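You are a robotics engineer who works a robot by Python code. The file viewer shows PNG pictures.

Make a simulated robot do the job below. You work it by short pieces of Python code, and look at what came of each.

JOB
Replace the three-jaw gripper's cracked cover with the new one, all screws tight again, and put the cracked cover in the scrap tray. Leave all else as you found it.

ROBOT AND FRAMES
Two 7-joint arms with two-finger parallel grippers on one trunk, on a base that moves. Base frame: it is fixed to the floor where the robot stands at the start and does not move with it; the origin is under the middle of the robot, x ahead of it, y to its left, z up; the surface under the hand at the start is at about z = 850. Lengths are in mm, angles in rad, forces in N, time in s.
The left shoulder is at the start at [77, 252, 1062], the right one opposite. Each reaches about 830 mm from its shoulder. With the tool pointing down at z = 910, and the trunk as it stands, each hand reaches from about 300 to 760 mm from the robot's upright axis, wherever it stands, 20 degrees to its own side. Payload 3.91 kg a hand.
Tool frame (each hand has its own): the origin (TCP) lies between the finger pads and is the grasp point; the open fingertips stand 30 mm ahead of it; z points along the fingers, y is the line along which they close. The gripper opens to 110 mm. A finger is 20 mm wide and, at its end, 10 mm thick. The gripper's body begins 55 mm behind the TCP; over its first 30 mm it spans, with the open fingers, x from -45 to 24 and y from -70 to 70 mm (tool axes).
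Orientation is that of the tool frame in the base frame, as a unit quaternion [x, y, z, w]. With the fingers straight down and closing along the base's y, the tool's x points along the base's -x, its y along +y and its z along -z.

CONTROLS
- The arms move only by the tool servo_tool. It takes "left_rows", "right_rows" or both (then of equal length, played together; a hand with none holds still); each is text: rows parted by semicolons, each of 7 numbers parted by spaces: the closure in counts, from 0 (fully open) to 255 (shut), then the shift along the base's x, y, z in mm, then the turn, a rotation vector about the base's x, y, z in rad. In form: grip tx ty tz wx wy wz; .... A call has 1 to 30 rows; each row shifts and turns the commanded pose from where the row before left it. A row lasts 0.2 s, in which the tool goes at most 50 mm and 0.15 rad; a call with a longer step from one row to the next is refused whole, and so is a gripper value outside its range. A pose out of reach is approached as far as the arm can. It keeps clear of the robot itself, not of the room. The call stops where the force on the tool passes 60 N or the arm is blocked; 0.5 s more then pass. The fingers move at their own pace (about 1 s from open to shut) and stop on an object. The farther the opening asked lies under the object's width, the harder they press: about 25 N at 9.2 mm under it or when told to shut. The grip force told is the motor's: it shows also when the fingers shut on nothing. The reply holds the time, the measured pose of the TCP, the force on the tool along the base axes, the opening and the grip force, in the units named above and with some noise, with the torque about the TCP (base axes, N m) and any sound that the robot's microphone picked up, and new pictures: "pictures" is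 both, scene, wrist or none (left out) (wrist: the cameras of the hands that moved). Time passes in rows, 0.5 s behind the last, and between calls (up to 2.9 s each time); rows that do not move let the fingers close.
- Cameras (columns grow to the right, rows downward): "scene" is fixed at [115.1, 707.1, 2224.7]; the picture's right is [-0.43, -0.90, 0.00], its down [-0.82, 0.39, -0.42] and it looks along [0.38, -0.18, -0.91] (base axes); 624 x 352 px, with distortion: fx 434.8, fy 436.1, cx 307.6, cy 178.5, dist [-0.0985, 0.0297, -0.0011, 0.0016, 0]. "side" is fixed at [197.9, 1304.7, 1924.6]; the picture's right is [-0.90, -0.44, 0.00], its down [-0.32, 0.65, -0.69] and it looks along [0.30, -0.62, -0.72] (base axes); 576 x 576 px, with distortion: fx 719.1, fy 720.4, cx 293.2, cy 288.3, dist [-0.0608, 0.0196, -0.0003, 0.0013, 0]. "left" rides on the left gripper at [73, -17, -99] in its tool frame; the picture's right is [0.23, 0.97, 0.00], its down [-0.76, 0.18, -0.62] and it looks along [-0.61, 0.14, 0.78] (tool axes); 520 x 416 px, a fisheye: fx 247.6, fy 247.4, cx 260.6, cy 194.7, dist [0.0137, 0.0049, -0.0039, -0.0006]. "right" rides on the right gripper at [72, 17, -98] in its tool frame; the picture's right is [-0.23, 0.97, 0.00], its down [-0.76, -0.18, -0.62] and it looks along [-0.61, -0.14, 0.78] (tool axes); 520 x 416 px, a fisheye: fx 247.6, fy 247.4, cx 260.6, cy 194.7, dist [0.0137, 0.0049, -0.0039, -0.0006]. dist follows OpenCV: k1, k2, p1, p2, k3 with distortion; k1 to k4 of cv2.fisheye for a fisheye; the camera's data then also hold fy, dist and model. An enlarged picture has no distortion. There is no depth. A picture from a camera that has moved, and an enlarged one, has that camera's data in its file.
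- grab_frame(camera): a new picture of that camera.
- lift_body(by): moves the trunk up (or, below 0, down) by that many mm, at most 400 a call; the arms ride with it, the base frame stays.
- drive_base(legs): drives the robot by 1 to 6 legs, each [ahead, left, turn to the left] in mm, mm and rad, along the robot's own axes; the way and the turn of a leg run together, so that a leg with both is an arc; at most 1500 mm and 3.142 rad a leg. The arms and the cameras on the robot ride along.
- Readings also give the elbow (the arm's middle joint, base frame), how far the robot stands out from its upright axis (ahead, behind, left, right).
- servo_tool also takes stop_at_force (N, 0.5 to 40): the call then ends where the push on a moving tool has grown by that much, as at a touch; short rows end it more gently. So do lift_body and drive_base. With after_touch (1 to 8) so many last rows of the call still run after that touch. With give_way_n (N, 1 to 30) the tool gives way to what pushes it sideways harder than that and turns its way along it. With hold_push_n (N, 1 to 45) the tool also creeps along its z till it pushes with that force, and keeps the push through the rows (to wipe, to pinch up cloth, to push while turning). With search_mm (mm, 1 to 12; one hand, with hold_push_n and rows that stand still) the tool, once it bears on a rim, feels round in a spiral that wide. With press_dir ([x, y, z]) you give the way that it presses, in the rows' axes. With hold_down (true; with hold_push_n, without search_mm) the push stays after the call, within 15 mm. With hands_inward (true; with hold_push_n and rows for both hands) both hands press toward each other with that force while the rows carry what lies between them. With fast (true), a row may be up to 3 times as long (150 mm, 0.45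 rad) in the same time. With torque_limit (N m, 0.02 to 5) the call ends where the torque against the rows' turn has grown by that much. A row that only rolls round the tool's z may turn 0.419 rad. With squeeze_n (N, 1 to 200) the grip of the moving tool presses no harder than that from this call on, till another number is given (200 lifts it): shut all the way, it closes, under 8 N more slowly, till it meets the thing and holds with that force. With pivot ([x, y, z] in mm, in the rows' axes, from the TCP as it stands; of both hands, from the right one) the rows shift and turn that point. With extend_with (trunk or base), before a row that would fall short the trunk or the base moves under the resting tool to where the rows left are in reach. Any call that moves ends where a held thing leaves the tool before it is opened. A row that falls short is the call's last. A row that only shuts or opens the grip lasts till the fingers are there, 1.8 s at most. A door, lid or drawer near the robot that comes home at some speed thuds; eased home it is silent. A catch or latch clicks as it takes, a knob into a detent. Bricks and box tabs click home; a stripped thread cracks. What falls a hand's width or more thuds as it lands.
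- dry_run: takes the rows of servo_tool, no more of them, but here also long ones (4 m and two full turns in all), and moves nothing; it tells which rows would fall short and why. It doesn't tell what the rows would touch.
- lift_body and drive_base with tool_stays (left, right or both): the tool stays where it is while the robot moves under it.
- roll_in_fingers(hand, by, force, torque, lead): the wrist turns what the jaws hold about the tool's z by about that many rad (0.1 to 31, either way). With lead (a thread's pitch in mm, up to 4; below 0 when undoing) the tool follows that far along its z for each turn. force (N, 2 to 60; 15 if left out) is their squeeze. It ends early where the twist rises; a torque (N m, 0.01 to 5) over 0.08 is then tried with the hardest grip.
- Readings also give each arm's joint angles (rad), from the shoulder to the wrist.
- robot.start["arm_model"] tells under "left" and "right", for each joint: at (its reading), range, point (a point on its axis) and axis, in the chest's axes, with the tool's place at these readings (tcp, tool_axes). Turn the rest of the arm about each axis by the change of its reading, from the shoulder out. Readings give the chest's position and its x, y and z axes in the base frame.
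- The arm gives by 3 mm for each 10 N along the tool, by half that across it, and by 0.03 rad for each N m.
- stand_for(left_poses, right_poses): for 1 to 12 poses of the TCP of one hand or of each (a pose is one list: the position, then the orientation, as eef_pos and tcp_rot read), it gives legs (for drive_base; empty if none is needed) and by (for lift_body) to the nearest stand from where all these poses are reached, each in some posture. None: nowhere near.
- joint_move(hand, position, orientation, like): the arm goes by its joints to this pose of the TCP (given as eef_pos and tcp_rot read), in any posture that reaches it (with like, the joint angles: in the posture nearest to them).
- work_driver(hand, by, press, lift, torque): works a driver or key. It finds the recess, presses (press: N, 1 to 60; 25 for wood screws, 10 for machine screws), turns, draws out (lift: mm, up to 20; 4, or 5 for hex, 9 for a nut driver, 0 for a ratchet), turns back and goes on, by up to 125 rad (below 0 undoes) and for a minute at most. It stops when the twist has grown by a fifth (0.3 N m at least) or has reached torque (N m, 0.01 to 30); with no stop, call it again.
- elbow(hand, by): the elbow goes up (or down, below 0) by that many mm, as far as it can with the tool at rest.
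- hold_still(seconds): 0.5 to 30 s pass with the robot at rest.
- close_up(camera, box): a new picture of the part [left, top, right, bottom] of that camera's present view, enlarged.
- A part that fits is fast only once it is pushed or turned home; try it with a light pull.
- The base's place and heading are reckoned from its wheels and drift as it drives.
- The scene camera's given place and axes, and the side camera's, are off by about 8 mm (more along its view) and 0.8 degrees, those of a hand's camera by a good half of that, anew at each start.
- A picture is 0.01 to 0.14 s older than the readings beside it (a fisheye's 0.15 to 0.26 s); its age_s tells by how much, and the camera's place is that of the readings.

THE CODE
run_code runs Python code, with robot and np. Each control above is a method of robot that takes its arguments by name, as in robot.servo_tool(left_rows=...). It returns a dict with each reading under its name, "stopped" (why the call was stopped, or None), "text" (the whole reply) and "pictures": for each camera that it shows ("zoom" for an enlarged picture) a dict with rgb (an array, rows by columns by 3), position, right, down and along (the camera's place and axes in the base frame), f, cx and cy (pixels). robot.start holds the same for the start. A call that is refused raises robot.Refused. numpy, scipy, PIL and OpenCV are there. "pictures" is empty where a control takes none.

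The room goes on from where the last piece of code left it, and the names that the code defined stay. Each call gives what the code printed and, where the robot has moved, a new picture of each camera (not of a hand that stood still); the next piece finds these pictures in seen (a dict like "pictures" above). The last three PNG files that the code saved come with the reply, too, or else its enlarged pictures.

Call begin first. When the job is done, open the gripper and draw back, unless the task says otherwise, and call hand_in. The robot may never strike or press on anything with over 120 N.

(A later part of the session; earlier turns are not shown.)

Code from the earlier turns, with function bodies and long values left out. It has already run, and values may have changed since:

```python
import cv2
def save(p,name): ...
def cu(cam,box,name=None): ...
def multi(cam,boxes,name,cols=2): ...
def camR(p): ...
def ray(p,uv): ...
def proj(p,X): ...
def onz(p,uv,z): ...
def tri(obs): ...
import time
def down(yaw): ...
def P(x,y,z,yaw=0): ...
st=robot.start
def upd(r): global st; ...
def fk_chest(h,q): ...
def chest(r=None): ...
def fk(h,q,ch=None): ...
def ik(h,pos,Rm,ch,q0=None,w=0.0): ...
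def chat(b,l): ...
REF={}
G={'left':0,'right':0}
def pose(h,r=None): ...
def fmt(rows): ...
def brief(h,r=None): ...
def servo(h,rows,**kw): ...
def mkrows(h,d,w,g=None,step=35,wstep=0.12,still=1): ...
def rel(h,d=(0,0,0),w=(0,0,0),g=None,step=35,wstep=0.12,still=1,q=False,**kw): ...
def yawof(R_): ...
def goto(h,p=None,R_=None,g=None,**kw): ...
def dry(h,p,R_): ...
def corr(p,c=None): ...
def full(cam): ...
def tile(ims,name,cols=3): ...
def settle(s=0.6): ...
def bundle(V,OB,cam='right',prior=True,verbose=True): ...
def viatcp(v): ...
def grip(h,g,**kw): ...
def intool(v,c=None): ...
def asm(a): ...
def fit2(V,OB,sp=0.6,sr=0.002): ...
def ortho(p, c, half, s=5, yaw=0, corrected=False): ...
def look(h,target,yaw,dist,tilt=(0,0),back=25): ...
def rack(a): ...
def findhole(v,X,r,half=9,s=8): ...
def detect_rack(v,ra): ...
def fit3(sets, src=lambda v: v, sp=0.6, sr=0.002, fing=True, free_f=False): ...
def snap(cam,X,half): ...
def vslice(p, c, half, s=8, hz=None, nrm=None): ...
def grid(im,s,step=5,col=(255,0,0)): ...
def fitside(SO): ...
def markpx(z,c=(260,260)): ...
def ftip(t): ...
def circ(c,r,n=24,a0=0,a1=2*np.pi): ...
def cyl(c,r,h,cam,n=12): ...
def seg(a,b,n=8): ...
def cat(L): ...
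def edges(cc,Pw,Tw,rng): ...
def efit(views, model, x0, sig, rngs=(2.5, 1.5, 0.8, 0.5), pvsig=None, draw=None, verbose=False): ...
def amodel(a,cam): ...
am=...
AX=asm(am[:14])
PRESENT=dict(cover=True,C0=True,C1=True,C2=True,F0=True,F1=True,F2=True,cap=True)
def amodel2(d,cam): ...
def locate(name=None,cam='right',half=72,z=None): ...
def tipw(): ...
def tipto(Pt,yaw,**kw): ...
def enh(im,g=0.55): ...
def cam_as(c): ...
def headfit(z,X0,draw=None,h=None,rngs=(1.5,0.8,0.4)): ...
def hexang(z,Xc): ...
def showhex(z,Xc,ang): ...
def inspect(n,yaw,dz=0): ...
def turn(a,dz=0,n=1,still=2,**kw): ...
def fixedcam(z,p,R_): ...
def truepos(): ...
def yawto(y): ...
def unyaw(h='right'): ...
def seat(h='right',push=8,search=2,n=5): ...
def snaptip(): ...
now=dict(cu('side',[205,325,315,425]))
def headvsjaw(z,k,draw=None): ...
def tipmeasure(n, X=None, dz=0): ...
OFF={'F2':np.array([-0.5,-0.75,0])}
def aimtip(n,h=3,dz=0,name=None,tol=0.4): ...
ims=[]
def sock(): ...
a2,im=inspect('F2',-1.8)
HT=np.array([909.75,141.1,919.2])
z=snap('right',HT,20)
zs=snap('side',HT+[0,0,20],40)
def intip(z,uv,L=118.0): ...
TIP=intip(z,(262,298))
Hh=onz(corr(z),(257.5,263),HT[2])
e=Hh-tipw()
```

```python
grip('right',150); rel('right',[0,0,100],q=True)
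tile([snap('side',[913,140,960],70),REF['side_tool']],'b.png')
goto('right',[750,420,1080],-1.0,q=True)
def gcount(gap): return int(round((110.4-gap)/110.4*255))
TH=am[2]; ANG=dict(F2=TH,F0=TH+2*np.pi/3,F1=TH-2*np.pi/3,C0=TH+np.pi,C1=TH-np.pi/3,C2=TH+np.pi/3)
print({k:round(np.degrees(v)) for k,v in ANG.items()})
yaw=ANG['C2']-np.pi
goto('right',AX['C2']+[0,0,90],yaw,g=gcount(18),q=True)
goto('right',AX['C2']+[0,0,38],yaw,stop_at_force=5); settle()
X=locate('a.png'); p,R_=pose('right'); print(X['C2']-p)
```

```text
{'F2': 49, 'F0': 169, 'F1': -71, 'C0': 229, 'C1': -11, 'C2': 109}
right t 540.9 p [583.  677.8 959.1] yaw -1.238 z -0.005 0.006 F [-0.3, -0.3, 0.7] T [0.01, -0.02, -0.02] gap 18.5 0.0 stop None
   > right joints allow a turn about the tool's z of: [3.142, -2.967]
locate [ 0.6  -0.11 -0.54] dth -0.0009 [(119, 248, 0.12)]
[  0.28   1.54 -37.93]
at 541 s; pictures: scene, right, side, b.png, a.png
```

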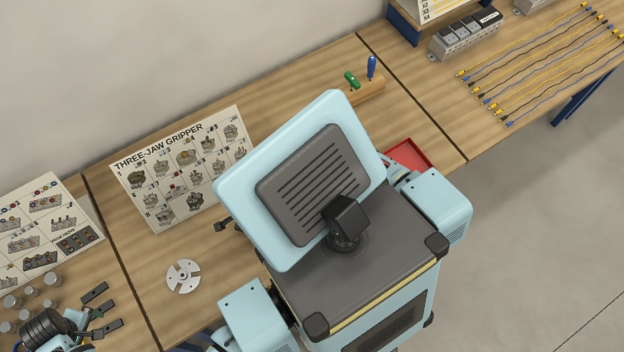

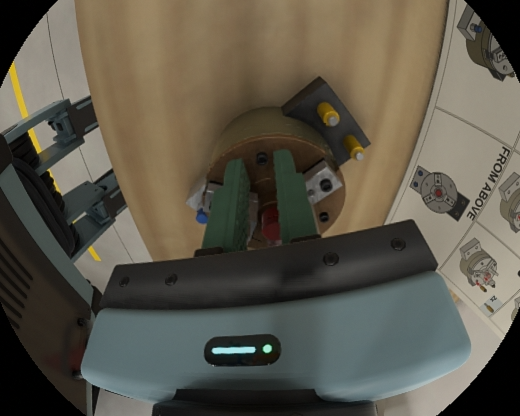

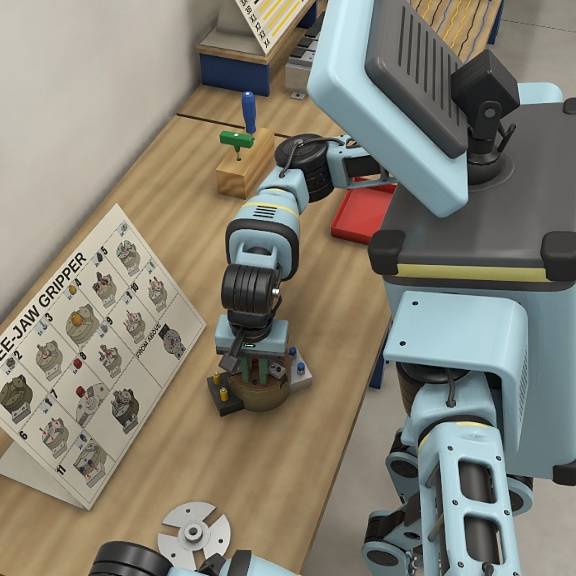

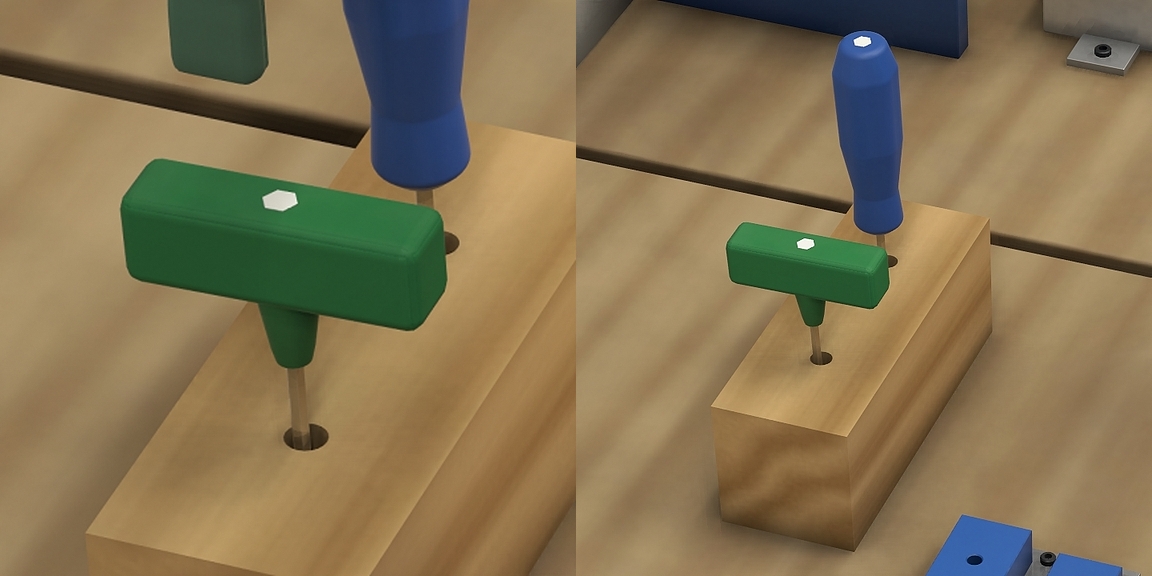

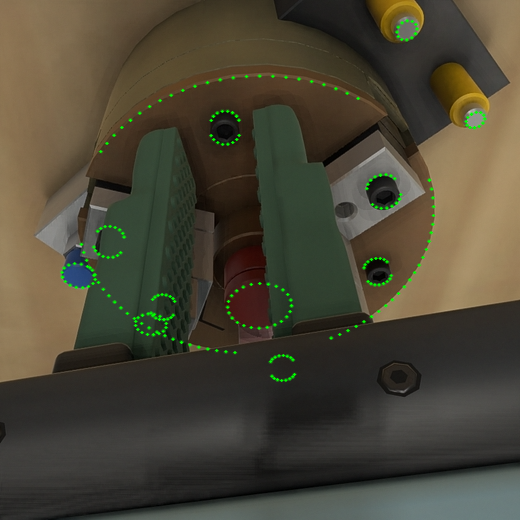

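```python
e=X['C2']-p; rel('right',[e[0],e[1],0],q=True)
r=rel('right',[0,0,-16],step=1,stop_at_force=4,still=0,q=True); settle(0.5); brief('right')
X=locate(); p,R_=pose('right'); print('tip z - cover z',p[2]-30-X['c'][2], X['C2']-p)
rel('right',[0,0,0.8],q=True)
grip('right',255); settle(0.5); brief('right')
def roll(a,dz=0,n=1,still=3,**kw):
    rows=[[G['right'],0,0,dz/n,0,0,a/n]]*n+[[G['right'],0,0,0,0,0,0]]*still
    r=servo('right',rows,**kw)
    print('yaw %.3f z %.1f'%(unyaw(),r['right_eef_pos'][2]),'F',r['right_wrist_force'],'T',r['right_ft_torque'],'gap',r['right_finger_gap'],r['right_finger_force'],r['stopped'] or '',[l for l in r['text'].split('\n') if not any(l.startswith(k) for k in ['time_s','left_','right_','trunk travel','robot x','stands out','chest ','right joints'])] or '')
    return r
z0=snap('right',X['C2'],12); ims=[enh(z0['rgb'])]
for i in range(8):
    r=roll(-0.04)
    if abs(r['right_ft_torque'][2])>0.2: break
ims.append(enh(snap('right',X['C2'],12)['rgb'])); tile(ims,'a.png')
```

```text
right t 545.5 p [582.5 681.5 948. ] yaw -1.238 z -0.004 0.005 F [0.9, 0.0, 0.1] T [-0.04, -0.02, -0.02] gap 18.5 0.1 stop stopped in row 15 (right hand): the force on the tool changed by as much as was asked; the commanded pose now lies on the row's line, as far along as the tool got
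   > right joints allow a turn about the tool's z of: [3.316, -2.967]
   > stopped in row 15 (right hand): the force on the tool changed by as much as was asked; the commanded pose now lies on the row's line, as far along as the tool got
right t 546.0 p [582.5 681.5 948. ] yaw -1.238 z -0.004 0.005 F [0.8, 0.6, -0.2] T [-0.01, 0.03, 0.02] gap 18.5 0.0 stop None
locate [ 0.03  1.18 -0.52] dth -0.0006 [(110, 248, 0.1)]
tip z - cover z 0.7497231630948136 [  0.19  -0.87 -26.71]
right t 547.8 p [582.7 680.4 949.1] yaw -1.244 z -0.003 0.007 F [0.5, -0.1, 0.5] T [0.01, 0.02, -0.01] gap 7.3 25.1 stop None
yaw -1.277 z 949.1 F [0.3, -0.1, -0.2] T [-0.01, -0.01, 0.06] gap 7.3 25.0  
yaw -1.323 z 949.1 F [-0.3, 0.3, 0.3] T [0.02, 0.01, 0.0] gap 7.0 24.8  
yaw -1.365 z 949.1 F [0.0, -0.4, 0.0] T [0.04, -0.03, 0.02] gap 7.0 24.9  
yaw -1.399 z 949.1 F [-0.2, -0.8, 2.1] T [0.01, -0.01, 0.02] gap 7.0 24.6  
yaw -1.442 z 949.1 F [0.7, 0.5, 2.3] T [-0.01, 0.0, 0.05] gap 6.9 24.6  
yaw -1.482 z 949.1 F [0.5, 0.8, 2.0] T [-0.01, 0.02, -0.01] gap 6.9 25.4  
yaw -1.517 z 949.0 F [0.9, 0.0, 3.5] T [0.0, 0.01, 0.0] gap 6.9 25.5  
yaw -1.562 z 949.0 F [1.9, 2.4, 3.6] T [0.04, 0.0, 0.06] gap 6.9 24.7
at 555 s; pictures: scene, right, side, a.png
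```

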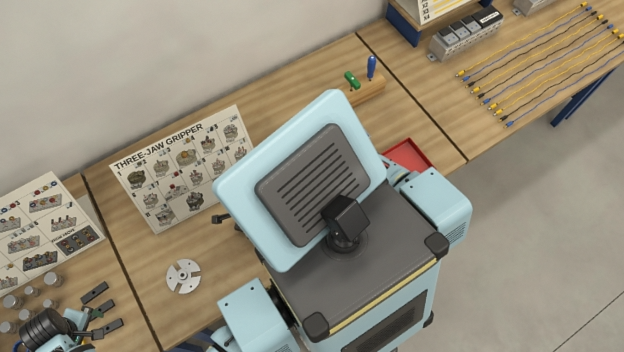

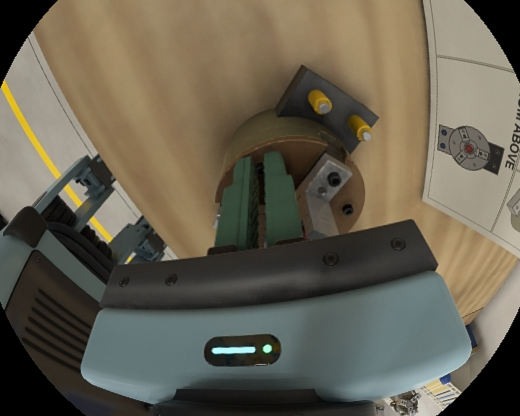

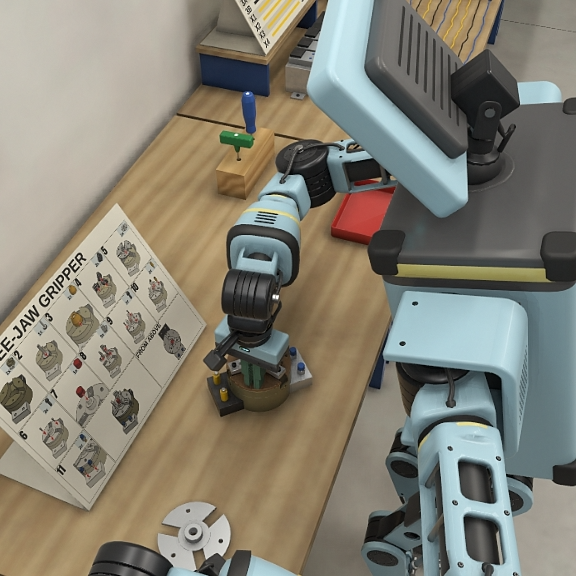

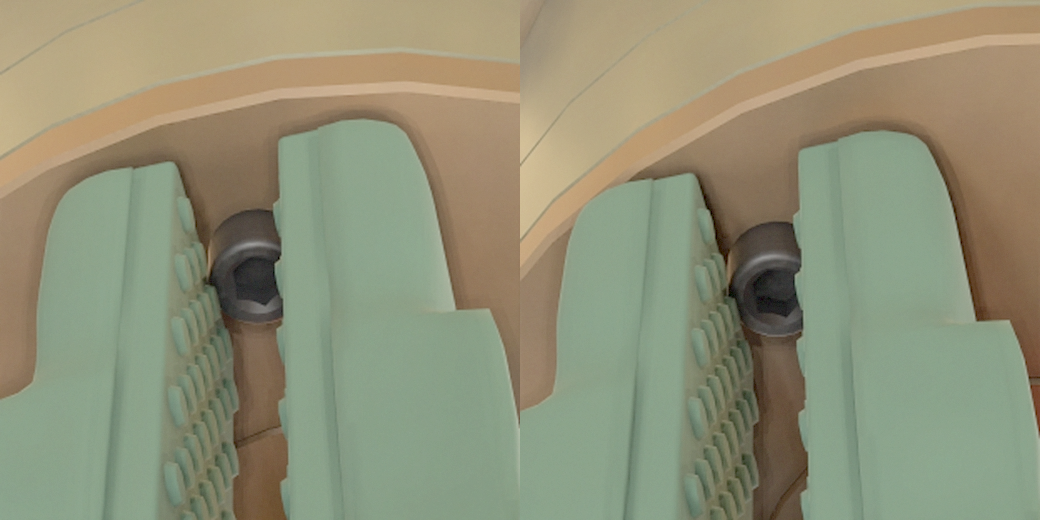

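```python
def headpic():
    p,R_=pose('right'); c=p+R_.apply([0,0,27]); z=snap('right',c,12); return enh(ortho(z,c,7,20),0.45)
ims=[headpic()]
for i in range(4):
    r=roll(0.17,n=2); ims.append(headpic())
for i in range(5):
    r=roll(-0.17,n=2); ims.append(headpic())
tile(ims,'a.png',5)
```

```text
yaw -1.394 z 949.0 F [0.4, 0.0, 3.6] T [-0.03, -0.01, -0.01] gap 6.9 25.2  
yaw -1.227 z 948.9 F [0.3, 0.6, -0.5] T [0.06, 0.02, 0.01] gap 6.9 25.7  
yaw -1.050 z 949.0 F [0.1, -0.1, 0.0] T [0.02, 0.02, 0.03] gap 6.9 24.5  
yaw -0.880 z 949.0 F [0.8, 0.4, 0.8] T [-0.01, 0.05, 0.02] gap 6.9 24.9  
yaw -1.054 z 949.0 F [0.0, 0.8, 0.0] T [0.01, 0.0, 0.01] gap 6.9 25.0  
yaw -1.223 z 949.0 F [-0.2, 0.6, 0.3] T [0.01, 0.0, 0.03] gap 6.9 24.5  
yaw -1.394 z 949.0 F [-0.5, 0.8, -0.9] T [-0.04, 0.0, 0.0] gap 6.9 25.3  
yaw -1.562 z 949.0 F [-0.4, 0.8, 0.3] T [0.01, 0.0, 0.04] gap 7.1 25.6  
yaw -1.736 z 949.0 F [3.2, -0.2, 0.2] T [-0.02, -0.02, 0.1] gap 7.1 25.0
at 565 s; pictures: scene, right, side, a.png
```

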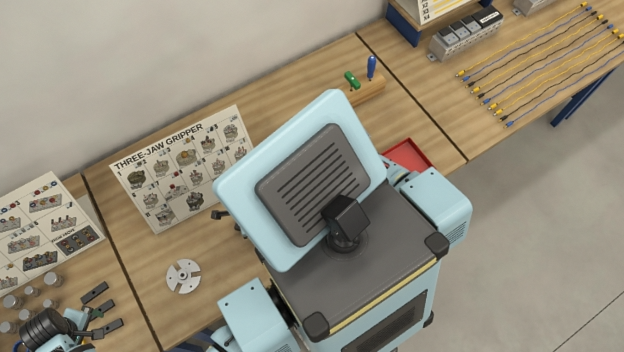

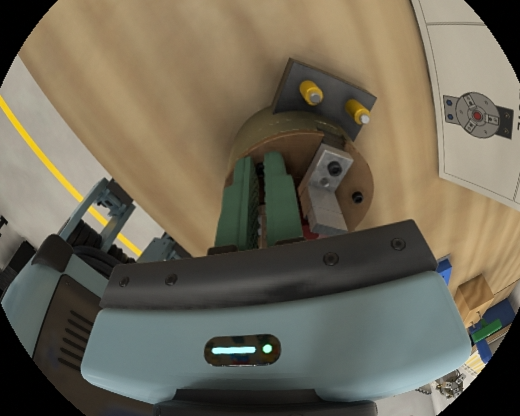

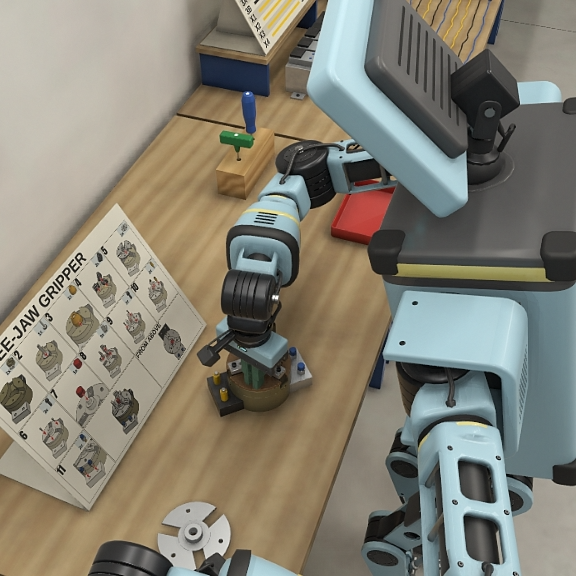

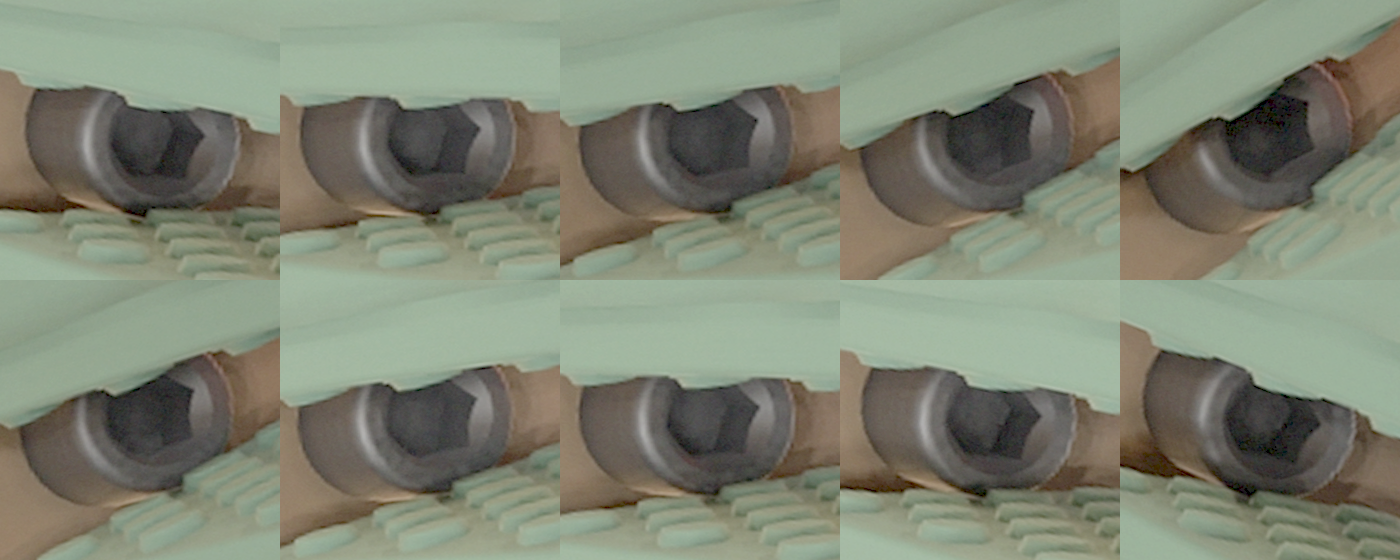

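```python
grip('right',gcount(18)); rel('right',[0,0,55],q=True)
PRESENT.update(F0=False,F1=False,F2=False)
def overhead(n,yaw,zt,gap=18,dz=0):
    # bring fingers over head n; returns measured head position
    if pose('right')[0][2]<1003: rel('right',[0,0,1005-pose('right')[0][2]],q=True)
    p=AX[n]+OFF.get(n,0); rel('right',[p[0]-pose('right')[0][0],p[1]-pose('right')[0][1],0],[0,0,yaw-unyaw()],g=gcount(gap),q=True,wstep=0.15)
    goto('right',[p[0],p[1],zt+30+9+dz],yaw,stop_at_force=5,q=True); settle(0.5)
    X=locate(); z=snap('right',X[n]+[0,0,dz],14); H=headfit(z,X[n]+[0,0,dz],rngs=(2.5,1.5,0.8,0.4)); a,s=hexang(z,H)
    print('head off',H-X[n],'hex %.1f'%np.degrees(a),efit.info); overhead.im=showhex(z,H,a); return H,X
yaw=ANG['F2']-np.pi
H,X=overhead('F2',yaw,932); ims=[overhead.im]
e=H-pose('right')[0]; rel('right',[e[0],e[1],0],q=True)
r=rel('right',[0,0,-14],step=1,stop_at_force=4,still=0,q=True); rel('right',[0,0,1.0],q=True)
roll(0.3,n=2); grip('right',255); settle(0.5); brief('right')
def headpic():
    p,R_=pose('right'); c=p+R_.apply([0,0,26.5]); z=snap('right',c,12); return enh(ortho(z,c,7,20),0.45)
ims.append(headpic())
for i in range(4):
    r=roll(-0.15,n=2); ims.append(headpic())
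tile(ims,'a.png',3)
```

```text
locate [-1.14  0.38 -0.22] dth 0.0014 [(97, 200, 0.09)]
head off [-0.14 -0.64  0.  ] hex -15.1 [(29, 32, 0.02)]
right t 573.6 p [624.8 672.  962.7] yaw -2.286 z 0.003 -0.001 F [-1.0, 0.4, 0.6] T [-0.01, -0.01, 0.01] gap 18.0 0.1 stop stopped in row 13 (right hand): the force on the tool changed by as much as was asked; the commanded pose now lies on the row's line, as far along as the tool got
   > right joints allow a turn about the tool's z of: [2.269, -3.84]
   > stopped in row 13 (right hand): the force on the tool changed by as much as was asked; the commanded pose now lies on the row's line, as far along as the tool got
yaw -1.987 z 963.8 F [0.4, 0.7, -0.5] T [-0.02, 0.0, 0.03] gap 18.0 0.0  
right t 576.5 p [625.8 672.  963.8] yaw -1.987 z 0.004 0.001 F [0.7, -0.4, 0.5] T [0.0, -0.01, 0.03] gap 7.3 25.0 stop None
yaw -2.140 z 963.7 F [0.1, -0.2, 0.0] T [-0.05, 0.03, 0.02] gap 7.3 24.6  
yaw -2.290 z 965.6 F [0.1, -0.3, -0.7] T [-0.02, -0.04, 0.0] gap 6.8 25.1  
yaw -2.437 z 965.7 F [2.3, 0.2, 0.4] T [-0.05, -0.12, 0.07] gap 6.8 25.3  
yaw -2.584 z 965.6 F [0.4, 0.5, -0.1] T [0.0, 0.03, 0.02] gap 7.0 25.2
at 581 s; pictures: scene, right, side, a.png
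```

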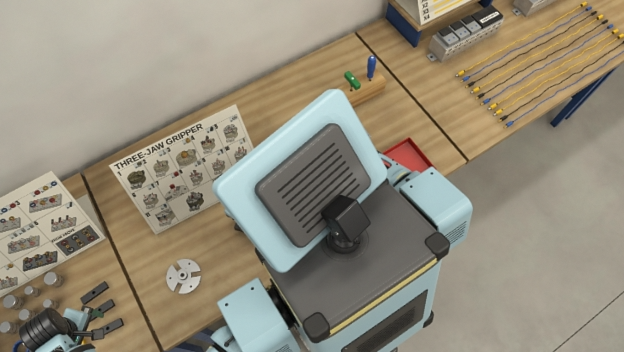

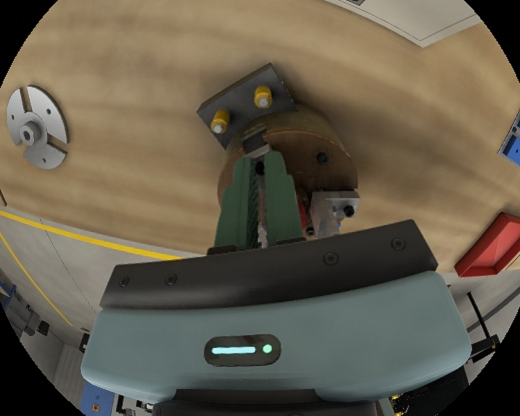

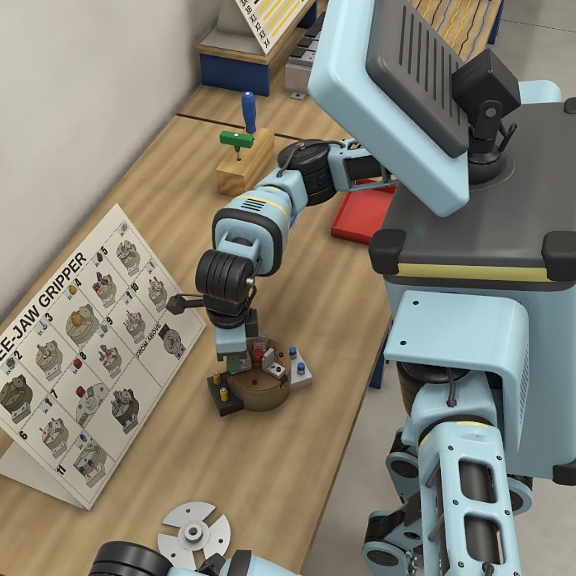

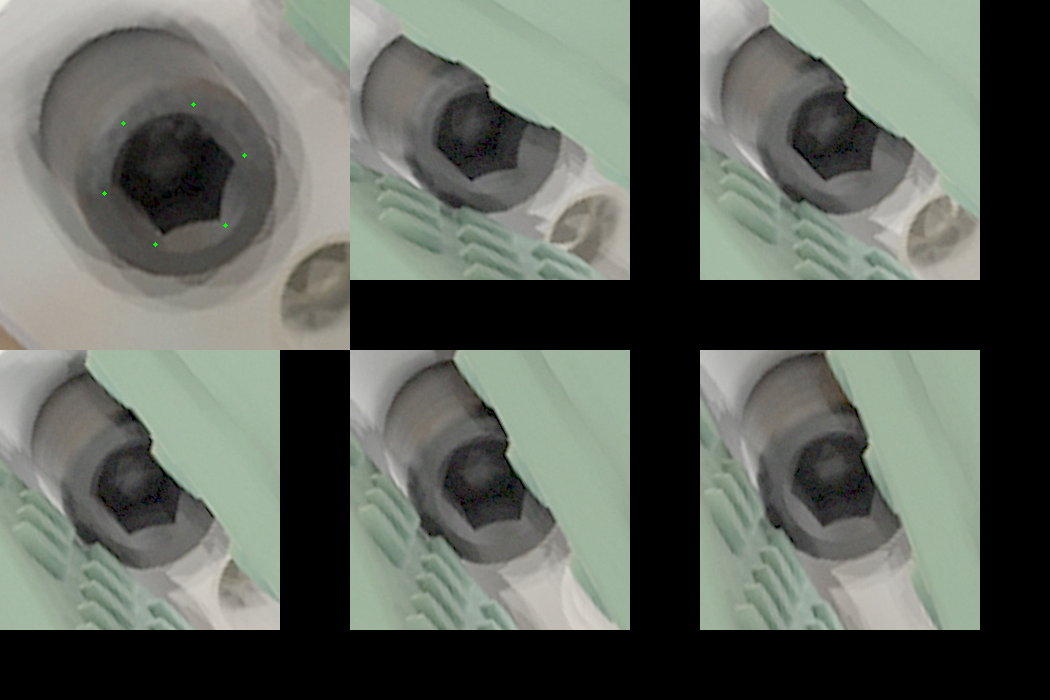

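```python
def fingerstrokes(n,amp,lead,gopen=None,sign=1):
    # starts open at -sign*amp about the mid yaw; ends open at the same yaw. sign +1 undoes
    gopen=gopen or gcount(13.5); dz=sign*lead*2*amp/2/np.pi; k=int(np.ceil(2*amp/0.38))
    for i in range(n):
        rows=[[255,0,0,0,0,0,0]]+[[255,0,0,0,0,0,sign*2*amp/k]]*k+[[255,0,0,0,0,0,0]]
        r=servo('right',rows); F=r['right_wrist_force']; T=r['right_ft_torque'][2]; gap=r['right_finger_gap']
        rows=[[gopen,0,0,0,0,0,0]]+[[gopen,0,0,0,0,0,-sign*2*amp/k]]*k+[[gopen,0,0,dz,0,0,0]]
        r2=servo('right',rows)
        print(i,'F',F,T,gap,'open F',r2['right_wrist_force'],'z',r2['right_eef_pos'][2],r['stopped'] or '',r2['stopped'] or '')
        if r['stopped'] or r2['stopped'] or np.linalg.norm(F)>15 or np.linalg.norm(r2['right_wrist_force'])>6: return False
    return True
grip('right',gcount(13.5)); roll((ANG['F2']-np.pi-0.36)-unyaw())
s0=snap('side',AX['F2'],22)
t=time.time(); t0=st['time_s']
fingerstrokes(9,0.36,0.8); print(time.time()-t,st['time_s']-t0)
roll(0.36,n=2); rel('right',[0,0,45],q=True); settle(0.5)
s1=snap('side',AX['F2'],22)
tile([grid(enh(vslice(s,AX['F2']+[-3,-3,-3],14,20,14)[0]),20,2) for s in (now,s1)],'a.png')
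```

```text
yaw -2.647 z 965.7 F [0.2, 0.2, -0.2] T [0.0, -0.02, -0.01] gap 13.0 0.0  
0 F [1.1, 0.2, 0.1] -0.06 6.9 open F [-0.2, -0.1, -0.6] z 964.7  
1 F [0.0, 0.8, 0.7] -0.02 7.4 open F [-0.4, 0.4, -0.1] z 964.9  
2 F [0.0, -0.5, -0.7] -0.03 7.0 open F [0.7, 0.7, -1.2] z 964.8  
3 F [-0.5, -0.3, -0.2] -0.03 6.8 open F [0.1, 0.4, -0.4] z 965.1  
4 F [-0.6, -0.5, 0.7] -0.01 7.2 open F [-0.1, -0.2, -0.2] z 964.2  
5 F [0.7, 0.1, 1.6] -0.02 6.9 open F [0.1, 0.1, -0.9] z 964.1  
6 F [0.1, -0.3, -0.1] -0.01 7.0 open F [0.4, -0.6, -0.6] z 964.3  
7 F [0.8, 0.0, 1.1] -0.02 7.4 open F [0.8, 0.4, -0.1] z 964.5  
8 F [-0.1, -0.6, -0.3] -0.02 7.3 open F [0.8, 0.2, 0.0] z 965.3  
80.2518801689148 24.399999999999977
yaw -2.288 z 964.9 F [0.3, 0.3, 0.4] T [-0.02, -0.03, 0.04] gap 13.3 0.0
at 609 s; pictures: scene, right, side, a.png
```

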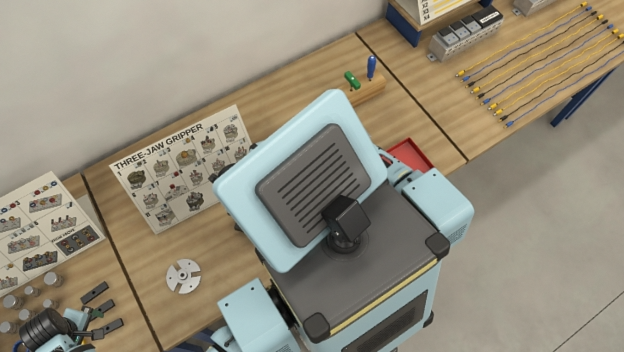

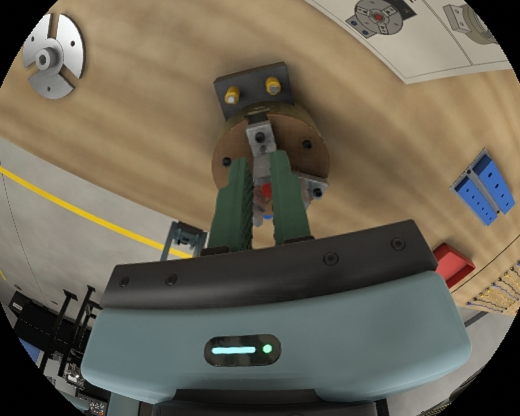

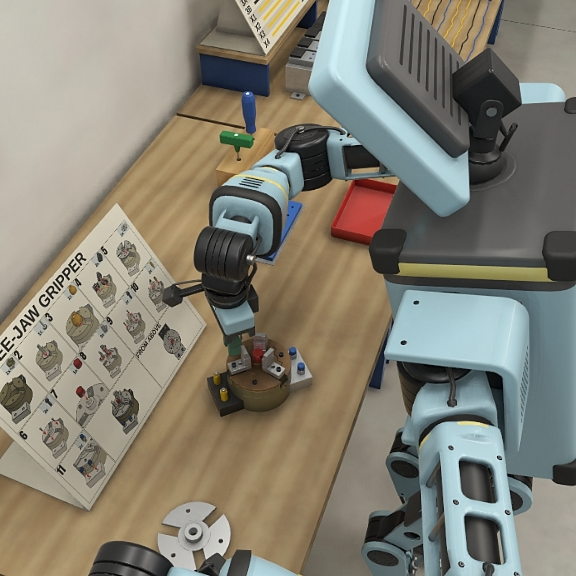

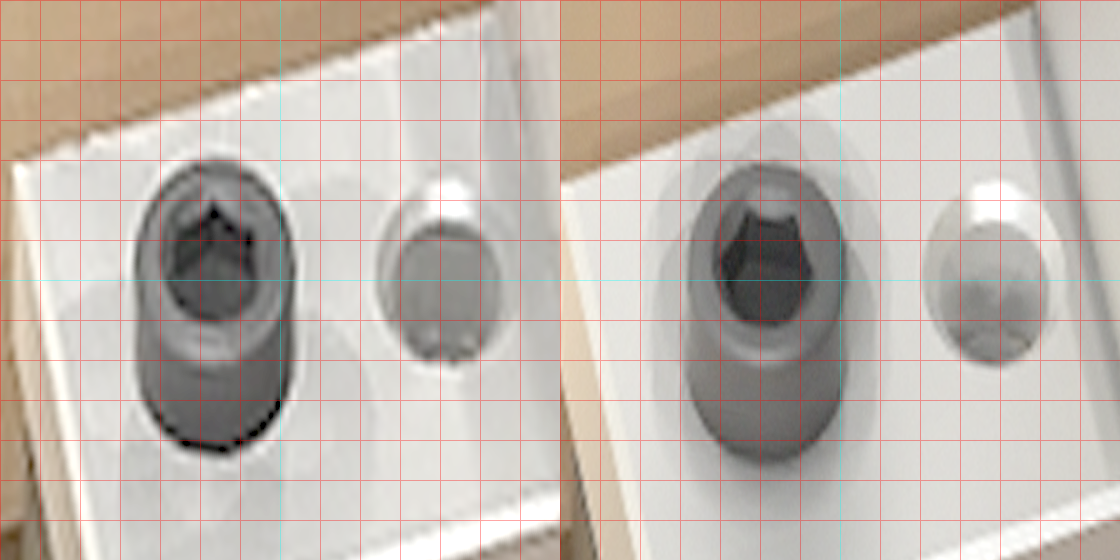

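```python
yaw=ANG['F2']-np.pi
OFF['F2']=np.zeros(3)
H,X=overhead('F2',yaw,932); ims=[overhead.im]
e=H-pose('right')[0]; rel('right',[e[0],e[1],0],q=True)
r=rel('right',[0,0,-14],step=1,stop_at_force=4,still=0,q=True); rel('right',[0,0,1.0],g=gcount(13.5),q=True)
roll(-0.36,n=2); ims.append(headpic()); grip('right',255); ims.append(headpic())
for i in range(4):
    r=roll(0.18,n=2); ims.append(headpic())
grip('right',gcount(13.5)); ims.append(headpic())
tile(ims,'a.png',4)
```

```text
locate [-0.51 -0.26 -1.09] dth 0.0016 [(83, 200, 0.1)]
head off [-0.55 -0.45  0.  ] hex 28.0 [(28, 32, 0.07)]
right t 615.7 p [623.9 673.9 962.2] yaw -2.292 z 0.000 0.004 F [0.3, 0.1, 0.3] T [-0.01, -0.02, 0.02] gap 18.2 0.1 stop stopped in row 11 (right hand): the force on the tool changed by as much as was asked; the commanded pose now lies on the row's line, as far along as the tool got
   > right joints allow a turn about the tool's z of: [2.269, -3.84]
   > stopped in row 11 (right hand): the force on the tool changed by as much as was asked; the commanded pose now lies on the row's line, as far along as the tool got
yaw -2.646 z 963.3 F [0.3, -0.2, 0.4] T [0.02, -0.02, 0.01] gap 13.3 0.0  
yaw -2.469 z 963.3 F [0.1, 0.4, 0.0] T [-0.01, 0.05, -0.02] gap 6.8 25.6  
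yaw -2.294 z 963.3 F [-0.5, -0.4, -0.3] T [-0.01, -0.01, 0.03] gap 6.8 25.1  
yaw -2.109 z 963.3 F [0.1, -0.3, 0.2] T [0.0, 0.03, 0.01] gap 6.8 24.4  
yaw -1.932 z 963.3 F [0.6, -0.3, 2.4] T [0.0, 0.03, 0.0] gap 6.8 24.9
at 623 s; pictures: scene, right, side, a.png
```

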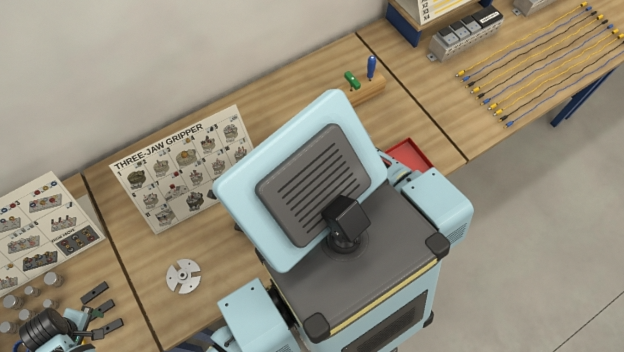

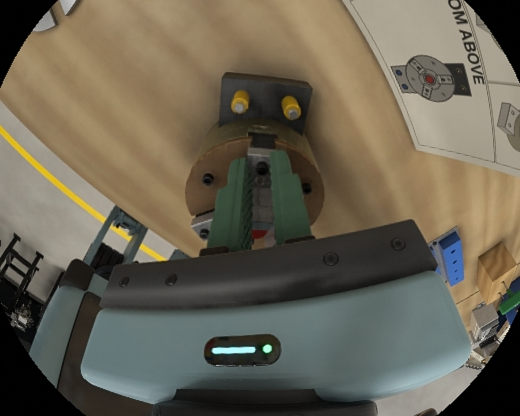

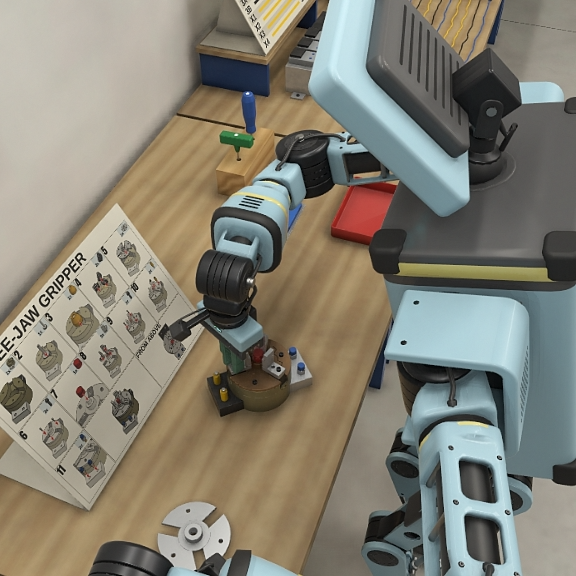

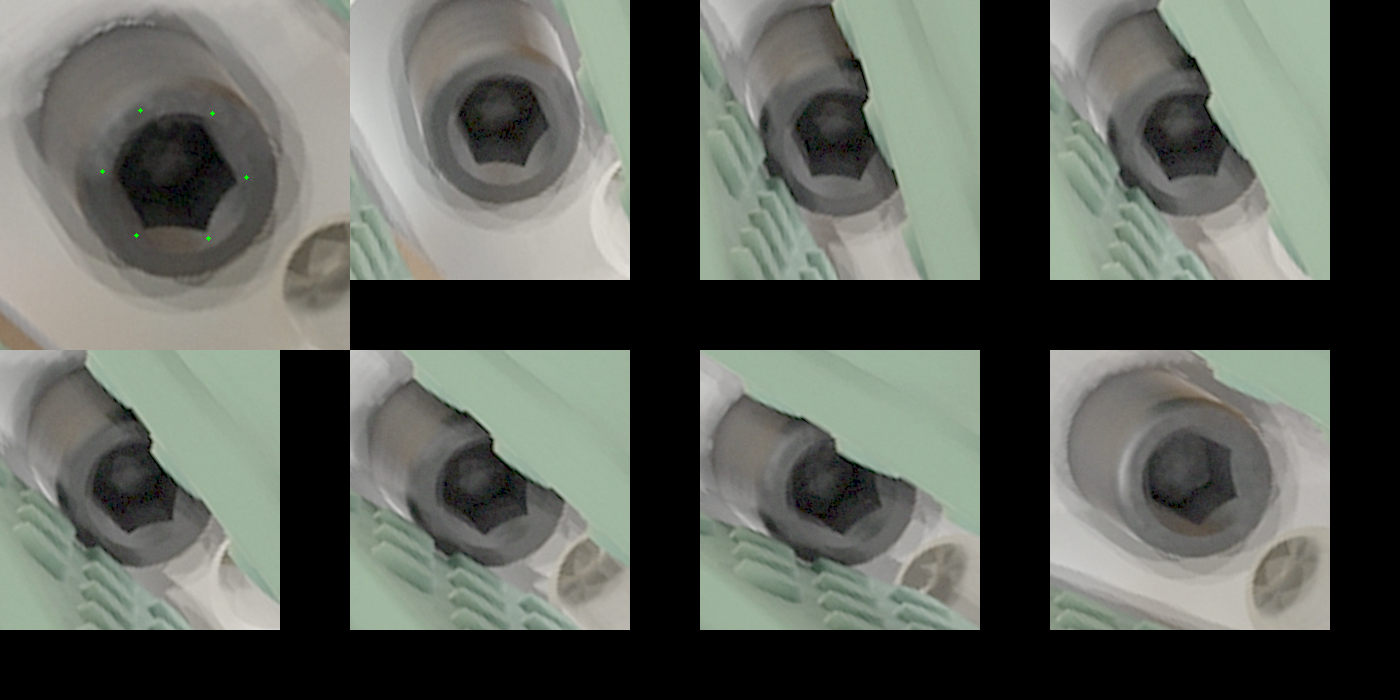

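```python
def fingerstrokes(n,amp,lead,gopen=None,sign=1,verbose=True):
    gopen=gopen or gcount(13.5); dz=sign*lead*2*amp/2/np.pi; k=int(np.ceil(2*amp/0.38)); log=[]
    for i in range(n):
        rows=[[255,0,0,0,0,0,0]]*2+[[255,0,0,0,0,0,sign*2*amp/k]]*k+[[255,0,0,0,0,0,0]]
        r=servo('right',rows); F=r['right_wrist_force']; T=r['right_ft_torque'][2]; gap=r['right_finger_gap']
        rows=[[gopen,0,0,0,0,0,0]]*2+[[gopen,0,0,0,0,0,-sign*2*amp/k]]*k+[[gopen,0,0,dz,0,0,0]]
        r2=servo('right',rows); log.append('%.0f,%.0f,%.0f/%.2f/%.1f'%(*F,T,gap))
        if r['stopped'] or r2['stopped'] or np.linalg.norm(F)>15 or np.linalg.norm(r2['right_wrist_force'])>6 or gap<5.5:
            print(log); print('HALT',r['stopped'],r2['stopped'],r2['right_wrist_force']); return False
    print(log); return True
roll(-0.72,n=2)
fingerstrokes(17,0.36,0.8)
roll(0.36,n=2); rel('right',[0,0,45],q=True); settle(0.5)
s1=snap('side',AX['F2'],22)
tile([grid(enh(vslice(s,AX['F2']+[-3,-3,-3],14,20,14)[0]),20,2) for s in (now,s1)],'a.png')
```

```text
yaw -2.651 z 962.6 F [0.7, -0.5, 0.2] T [-0.05, -0.01, -0.01] gap 13.9 0.1  
['2,-1,1/-0.03/7.2', '0,-0,1/0.00/7.2', '0,0,0/0.03/7.0', '-0,-0,0/0.03/7.0', '1,-1,3/0.01/7.2', '1,-0,1/-0.02/7.3', '0,-0,0/0.02/7.2', '0,-3,-0/0.00/7.2', '1,-0,0/0.01/6.9', '1,1,1/-0.01/7.0', '0,0,0/0.00/7.1', '1,-0,1/-0.02/7.1', '1,-1,0/-0.04/7.1', '2,-0,0/-0.03/7.7', '1,-2,2/-0.03/7.4', '1,1,0/0.01/6.8', '2,-1,1/-0.02/7.1']
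yaw -2.292 z 964.8 F [0.6, 0.5, 0.0] T [0.01, 0.01, 0.02] gap 13.1 0.0
at 678 s; pictures: scene, right, side, a.png
```

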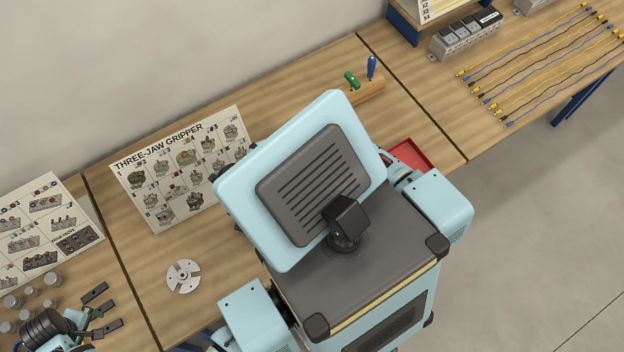

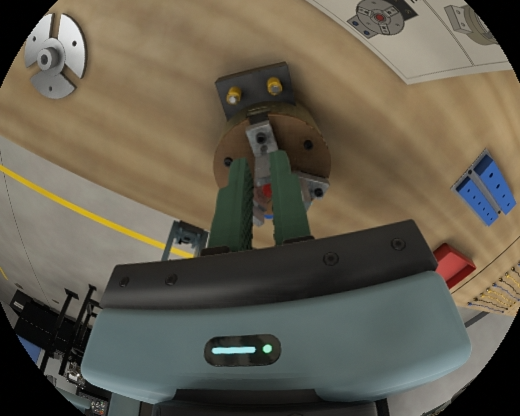

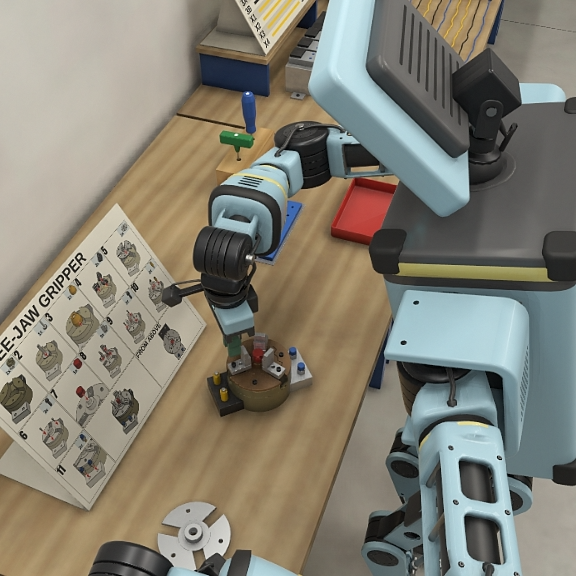

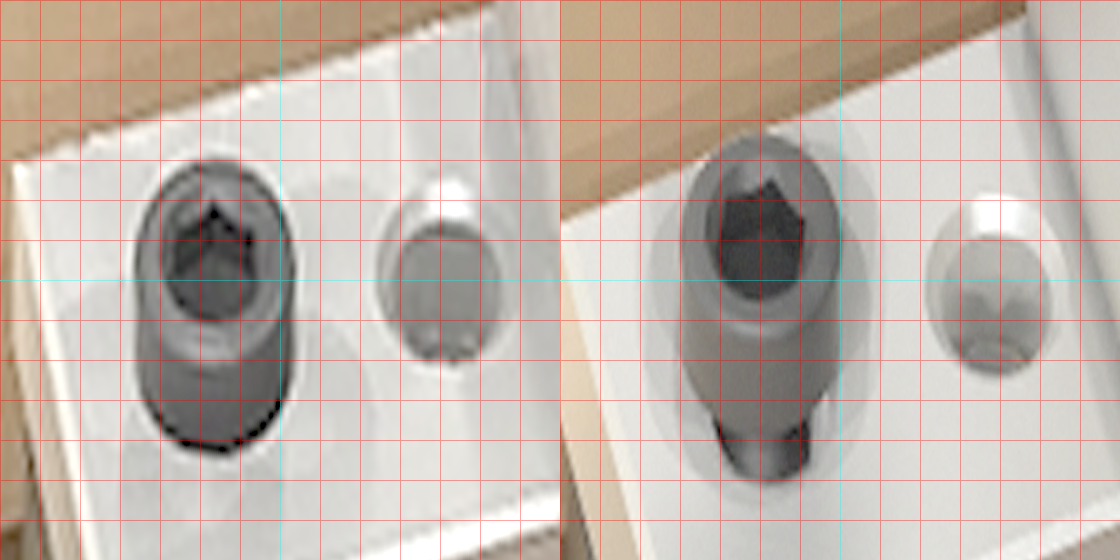

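```python
def pulltest():
    # open at mid yaw; returns True holding the screw 4 mm up
    grip('right',255); up=0
    for d in (1.5,1.0,1.5):
        r=rel('right',[0,0,d],still=3,q=True); up+=d; Fz=r['right_wrist_force'][2]; gap=r['right_finger_gap']
        print('  pull %.1f Fz %.1f gap %.1f'%(up,Fz,gap),end=';')
        if Fz<-2.2 or gap<5.5:
            rel('right',[0,0,-up],q=True); grip('right',gcount(13.5)); print(); return False
    print(); return True
rel('right',[0,0,-45+0.6],step=10,q=True); brief('right')
for turn_i in range(5):
    roll(-0.36,n=1,still=0)
    ok=fingerstrokes(9,0.36,0.8); roll(0.36,n=1,still=1)
    if not ok: break
    if pulltest(): print('free after',turn_i+4); break
brief('right')
p,R_=pose('right'); tile([enh(snap('right',p+R_.apply([0,0,33]),16)['rgb']),enh(snap('side',AX['F2'],22)['rgb'])],'a.png')
```

```text
right t 679.9 p [624.7 673.2 966.5] yaw -2.295 z 0.001 0.003 F [-0.2, -0.2, -0.2] T [0.01, 0.0, 0.02] gap 13.1 0.0 stop None
   > right joints allow a turn about the tool's z of: [2.269, -3.84]
yaw -2.649 z 966.4 F [-0.4, -0.5, 0.1] T [0.0, -0.02, 0.0] gap 13.1 0.1  
['1,-0,0/-0.01/7.2', '2,-1,0/-0.01/6.8', '1,0,3/0.00/7.1', '0,-1,0/0.00/7.4', '0,-0,0/-0.03/7.2', '-0,-1,1/-0.03/7.4', '2,-1,1/-0.01/7.4', '1,0,3/0.03/7.1', '-1,0,1/-0.04/7.1']
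yaw -2.288 z 967.5 F [0.8, 0.2, 0.2] T [0.01, -0.04, 0.0] gap 14.1 0.2  
  pull 1.5 Fz -2.7 gap 7.2;
yaw -2.651 z 967.6 F [-0.4, -0.2, -0.8] T [0.02, 0.03, -0.01] gap 13.0 0.0  
['0,-0,-0/0.01/7.5', '-1,-0,-0/-0.02/7.2', '0,-1,1/0.01/7.1', '1,-2,1/0.00/7.2', '1,0,0/0.01/7.4', '0,0,0/-0.02/7.1', '0,-0,0/-0.02/7.6', '1,-1,1/0.00/7.2', '-0,-0,1/0.00/7.1']
yaw -2.290 z 967.8 F [0.2, 0.5, 0.3] T [-0.01, 0.0, 0.02] gap 13.8 0.1  
  pull 1.5 Fz -5.5 gap 7.3;
yaw -2.653 z 967.2 F [-0.8, 0.2, 0.3] T [-0.02, -0.01, 0.01] gap 13.3 0.1  
['1,-1,0/0.00/7.1', '0,0,1/0.02/7.4', '-1,-0,0/0.00/6.9', '1,-0,0/0.01/6.8', '-0,1,0/-0.03/7.8', '0,-1,-0/0.01/7.1', '0,0,0/0.00/6.4', '0,0,1/0.03/6.2', '1,1,-0/-0.04/7.4']
yaw -2.290 z 968.6 F [-0.3, -0.7, -0.9] T [0.01, 0.0, 0.0] gap 13.1 0.1  
  pull 1.5 Fz 0.7 gap 6.2;  pull 2.5 Fz 1.1 gap 6.2;  pull 4.0 Fz -0.7 gap 6.2;
free after 6
right t 776.8 p [625.2 672.8 971.3] yaw -2.290 z -0.002 -0.001 F [0.2, -0.3, -0.7] T [0.03, 0.02, -0.01] gap 6.2 25.2 stop None
   > right joints allow a turn about the tool's z of: [2.269, -3.84]
at 777 s; pictures: scene, right, side, a.png
```

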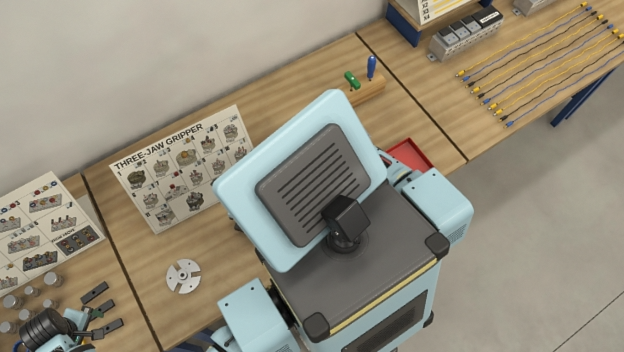

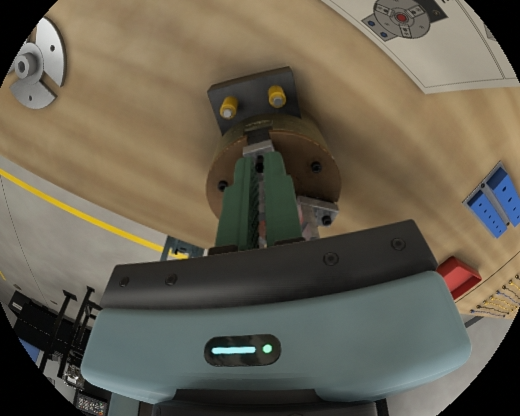

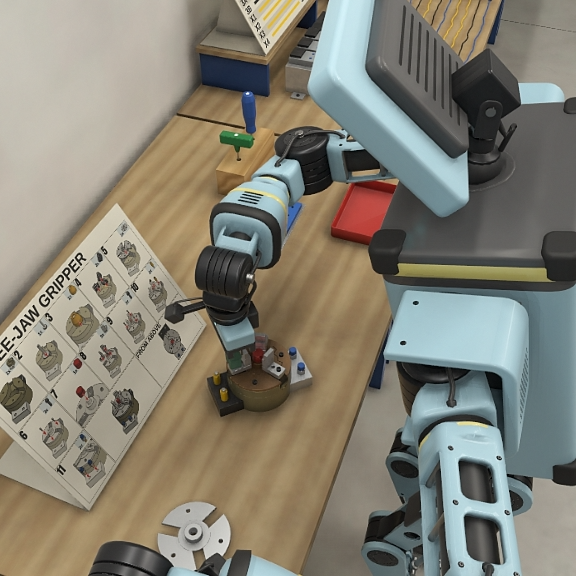

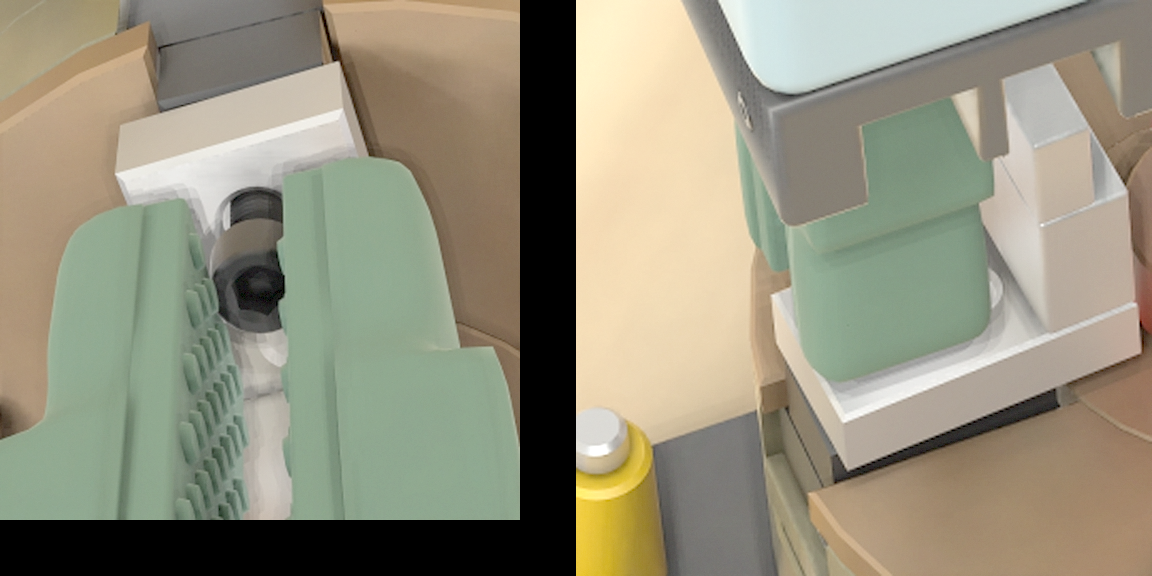

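```python
rel('right',[0,0,14],step=3,stop_at_force=4); rel('right',[0,0,40],q=True)
goto('right',[700,480,1000],-1.2,q=True); settle(0.5); brief('right')
p,R_=pose('right'); zh=snap('right',p+R_.apply([0,0,33]),16); zs=snap('side',p+R_.apply([0,0,33]),22)
tile([enh(zh['rgb']),enh(zs['rgb'])],'a.png')
```

```text
right t 778.2 p [624.4 672.2 986.5] yaw -2.290 z -0.002 -0.001 F [-0.1, 0.5, 0.1] T [-0.01, -0.03, 0.0] gap 6.2 25.2 stop None
   > right joints allow a turn about the tool's z of: [2.269, -3.84]
right t 782.0 p [ 700.7  481.7 1001.4] yaw -1.198 z 0.003 0.001 F [-0.1, -0.2, 1.2] T [-0.01, 0.01, -0.01] gap 6.2 24.7 stop None
at 782 s; pictures: scene, right, side, a.png
```

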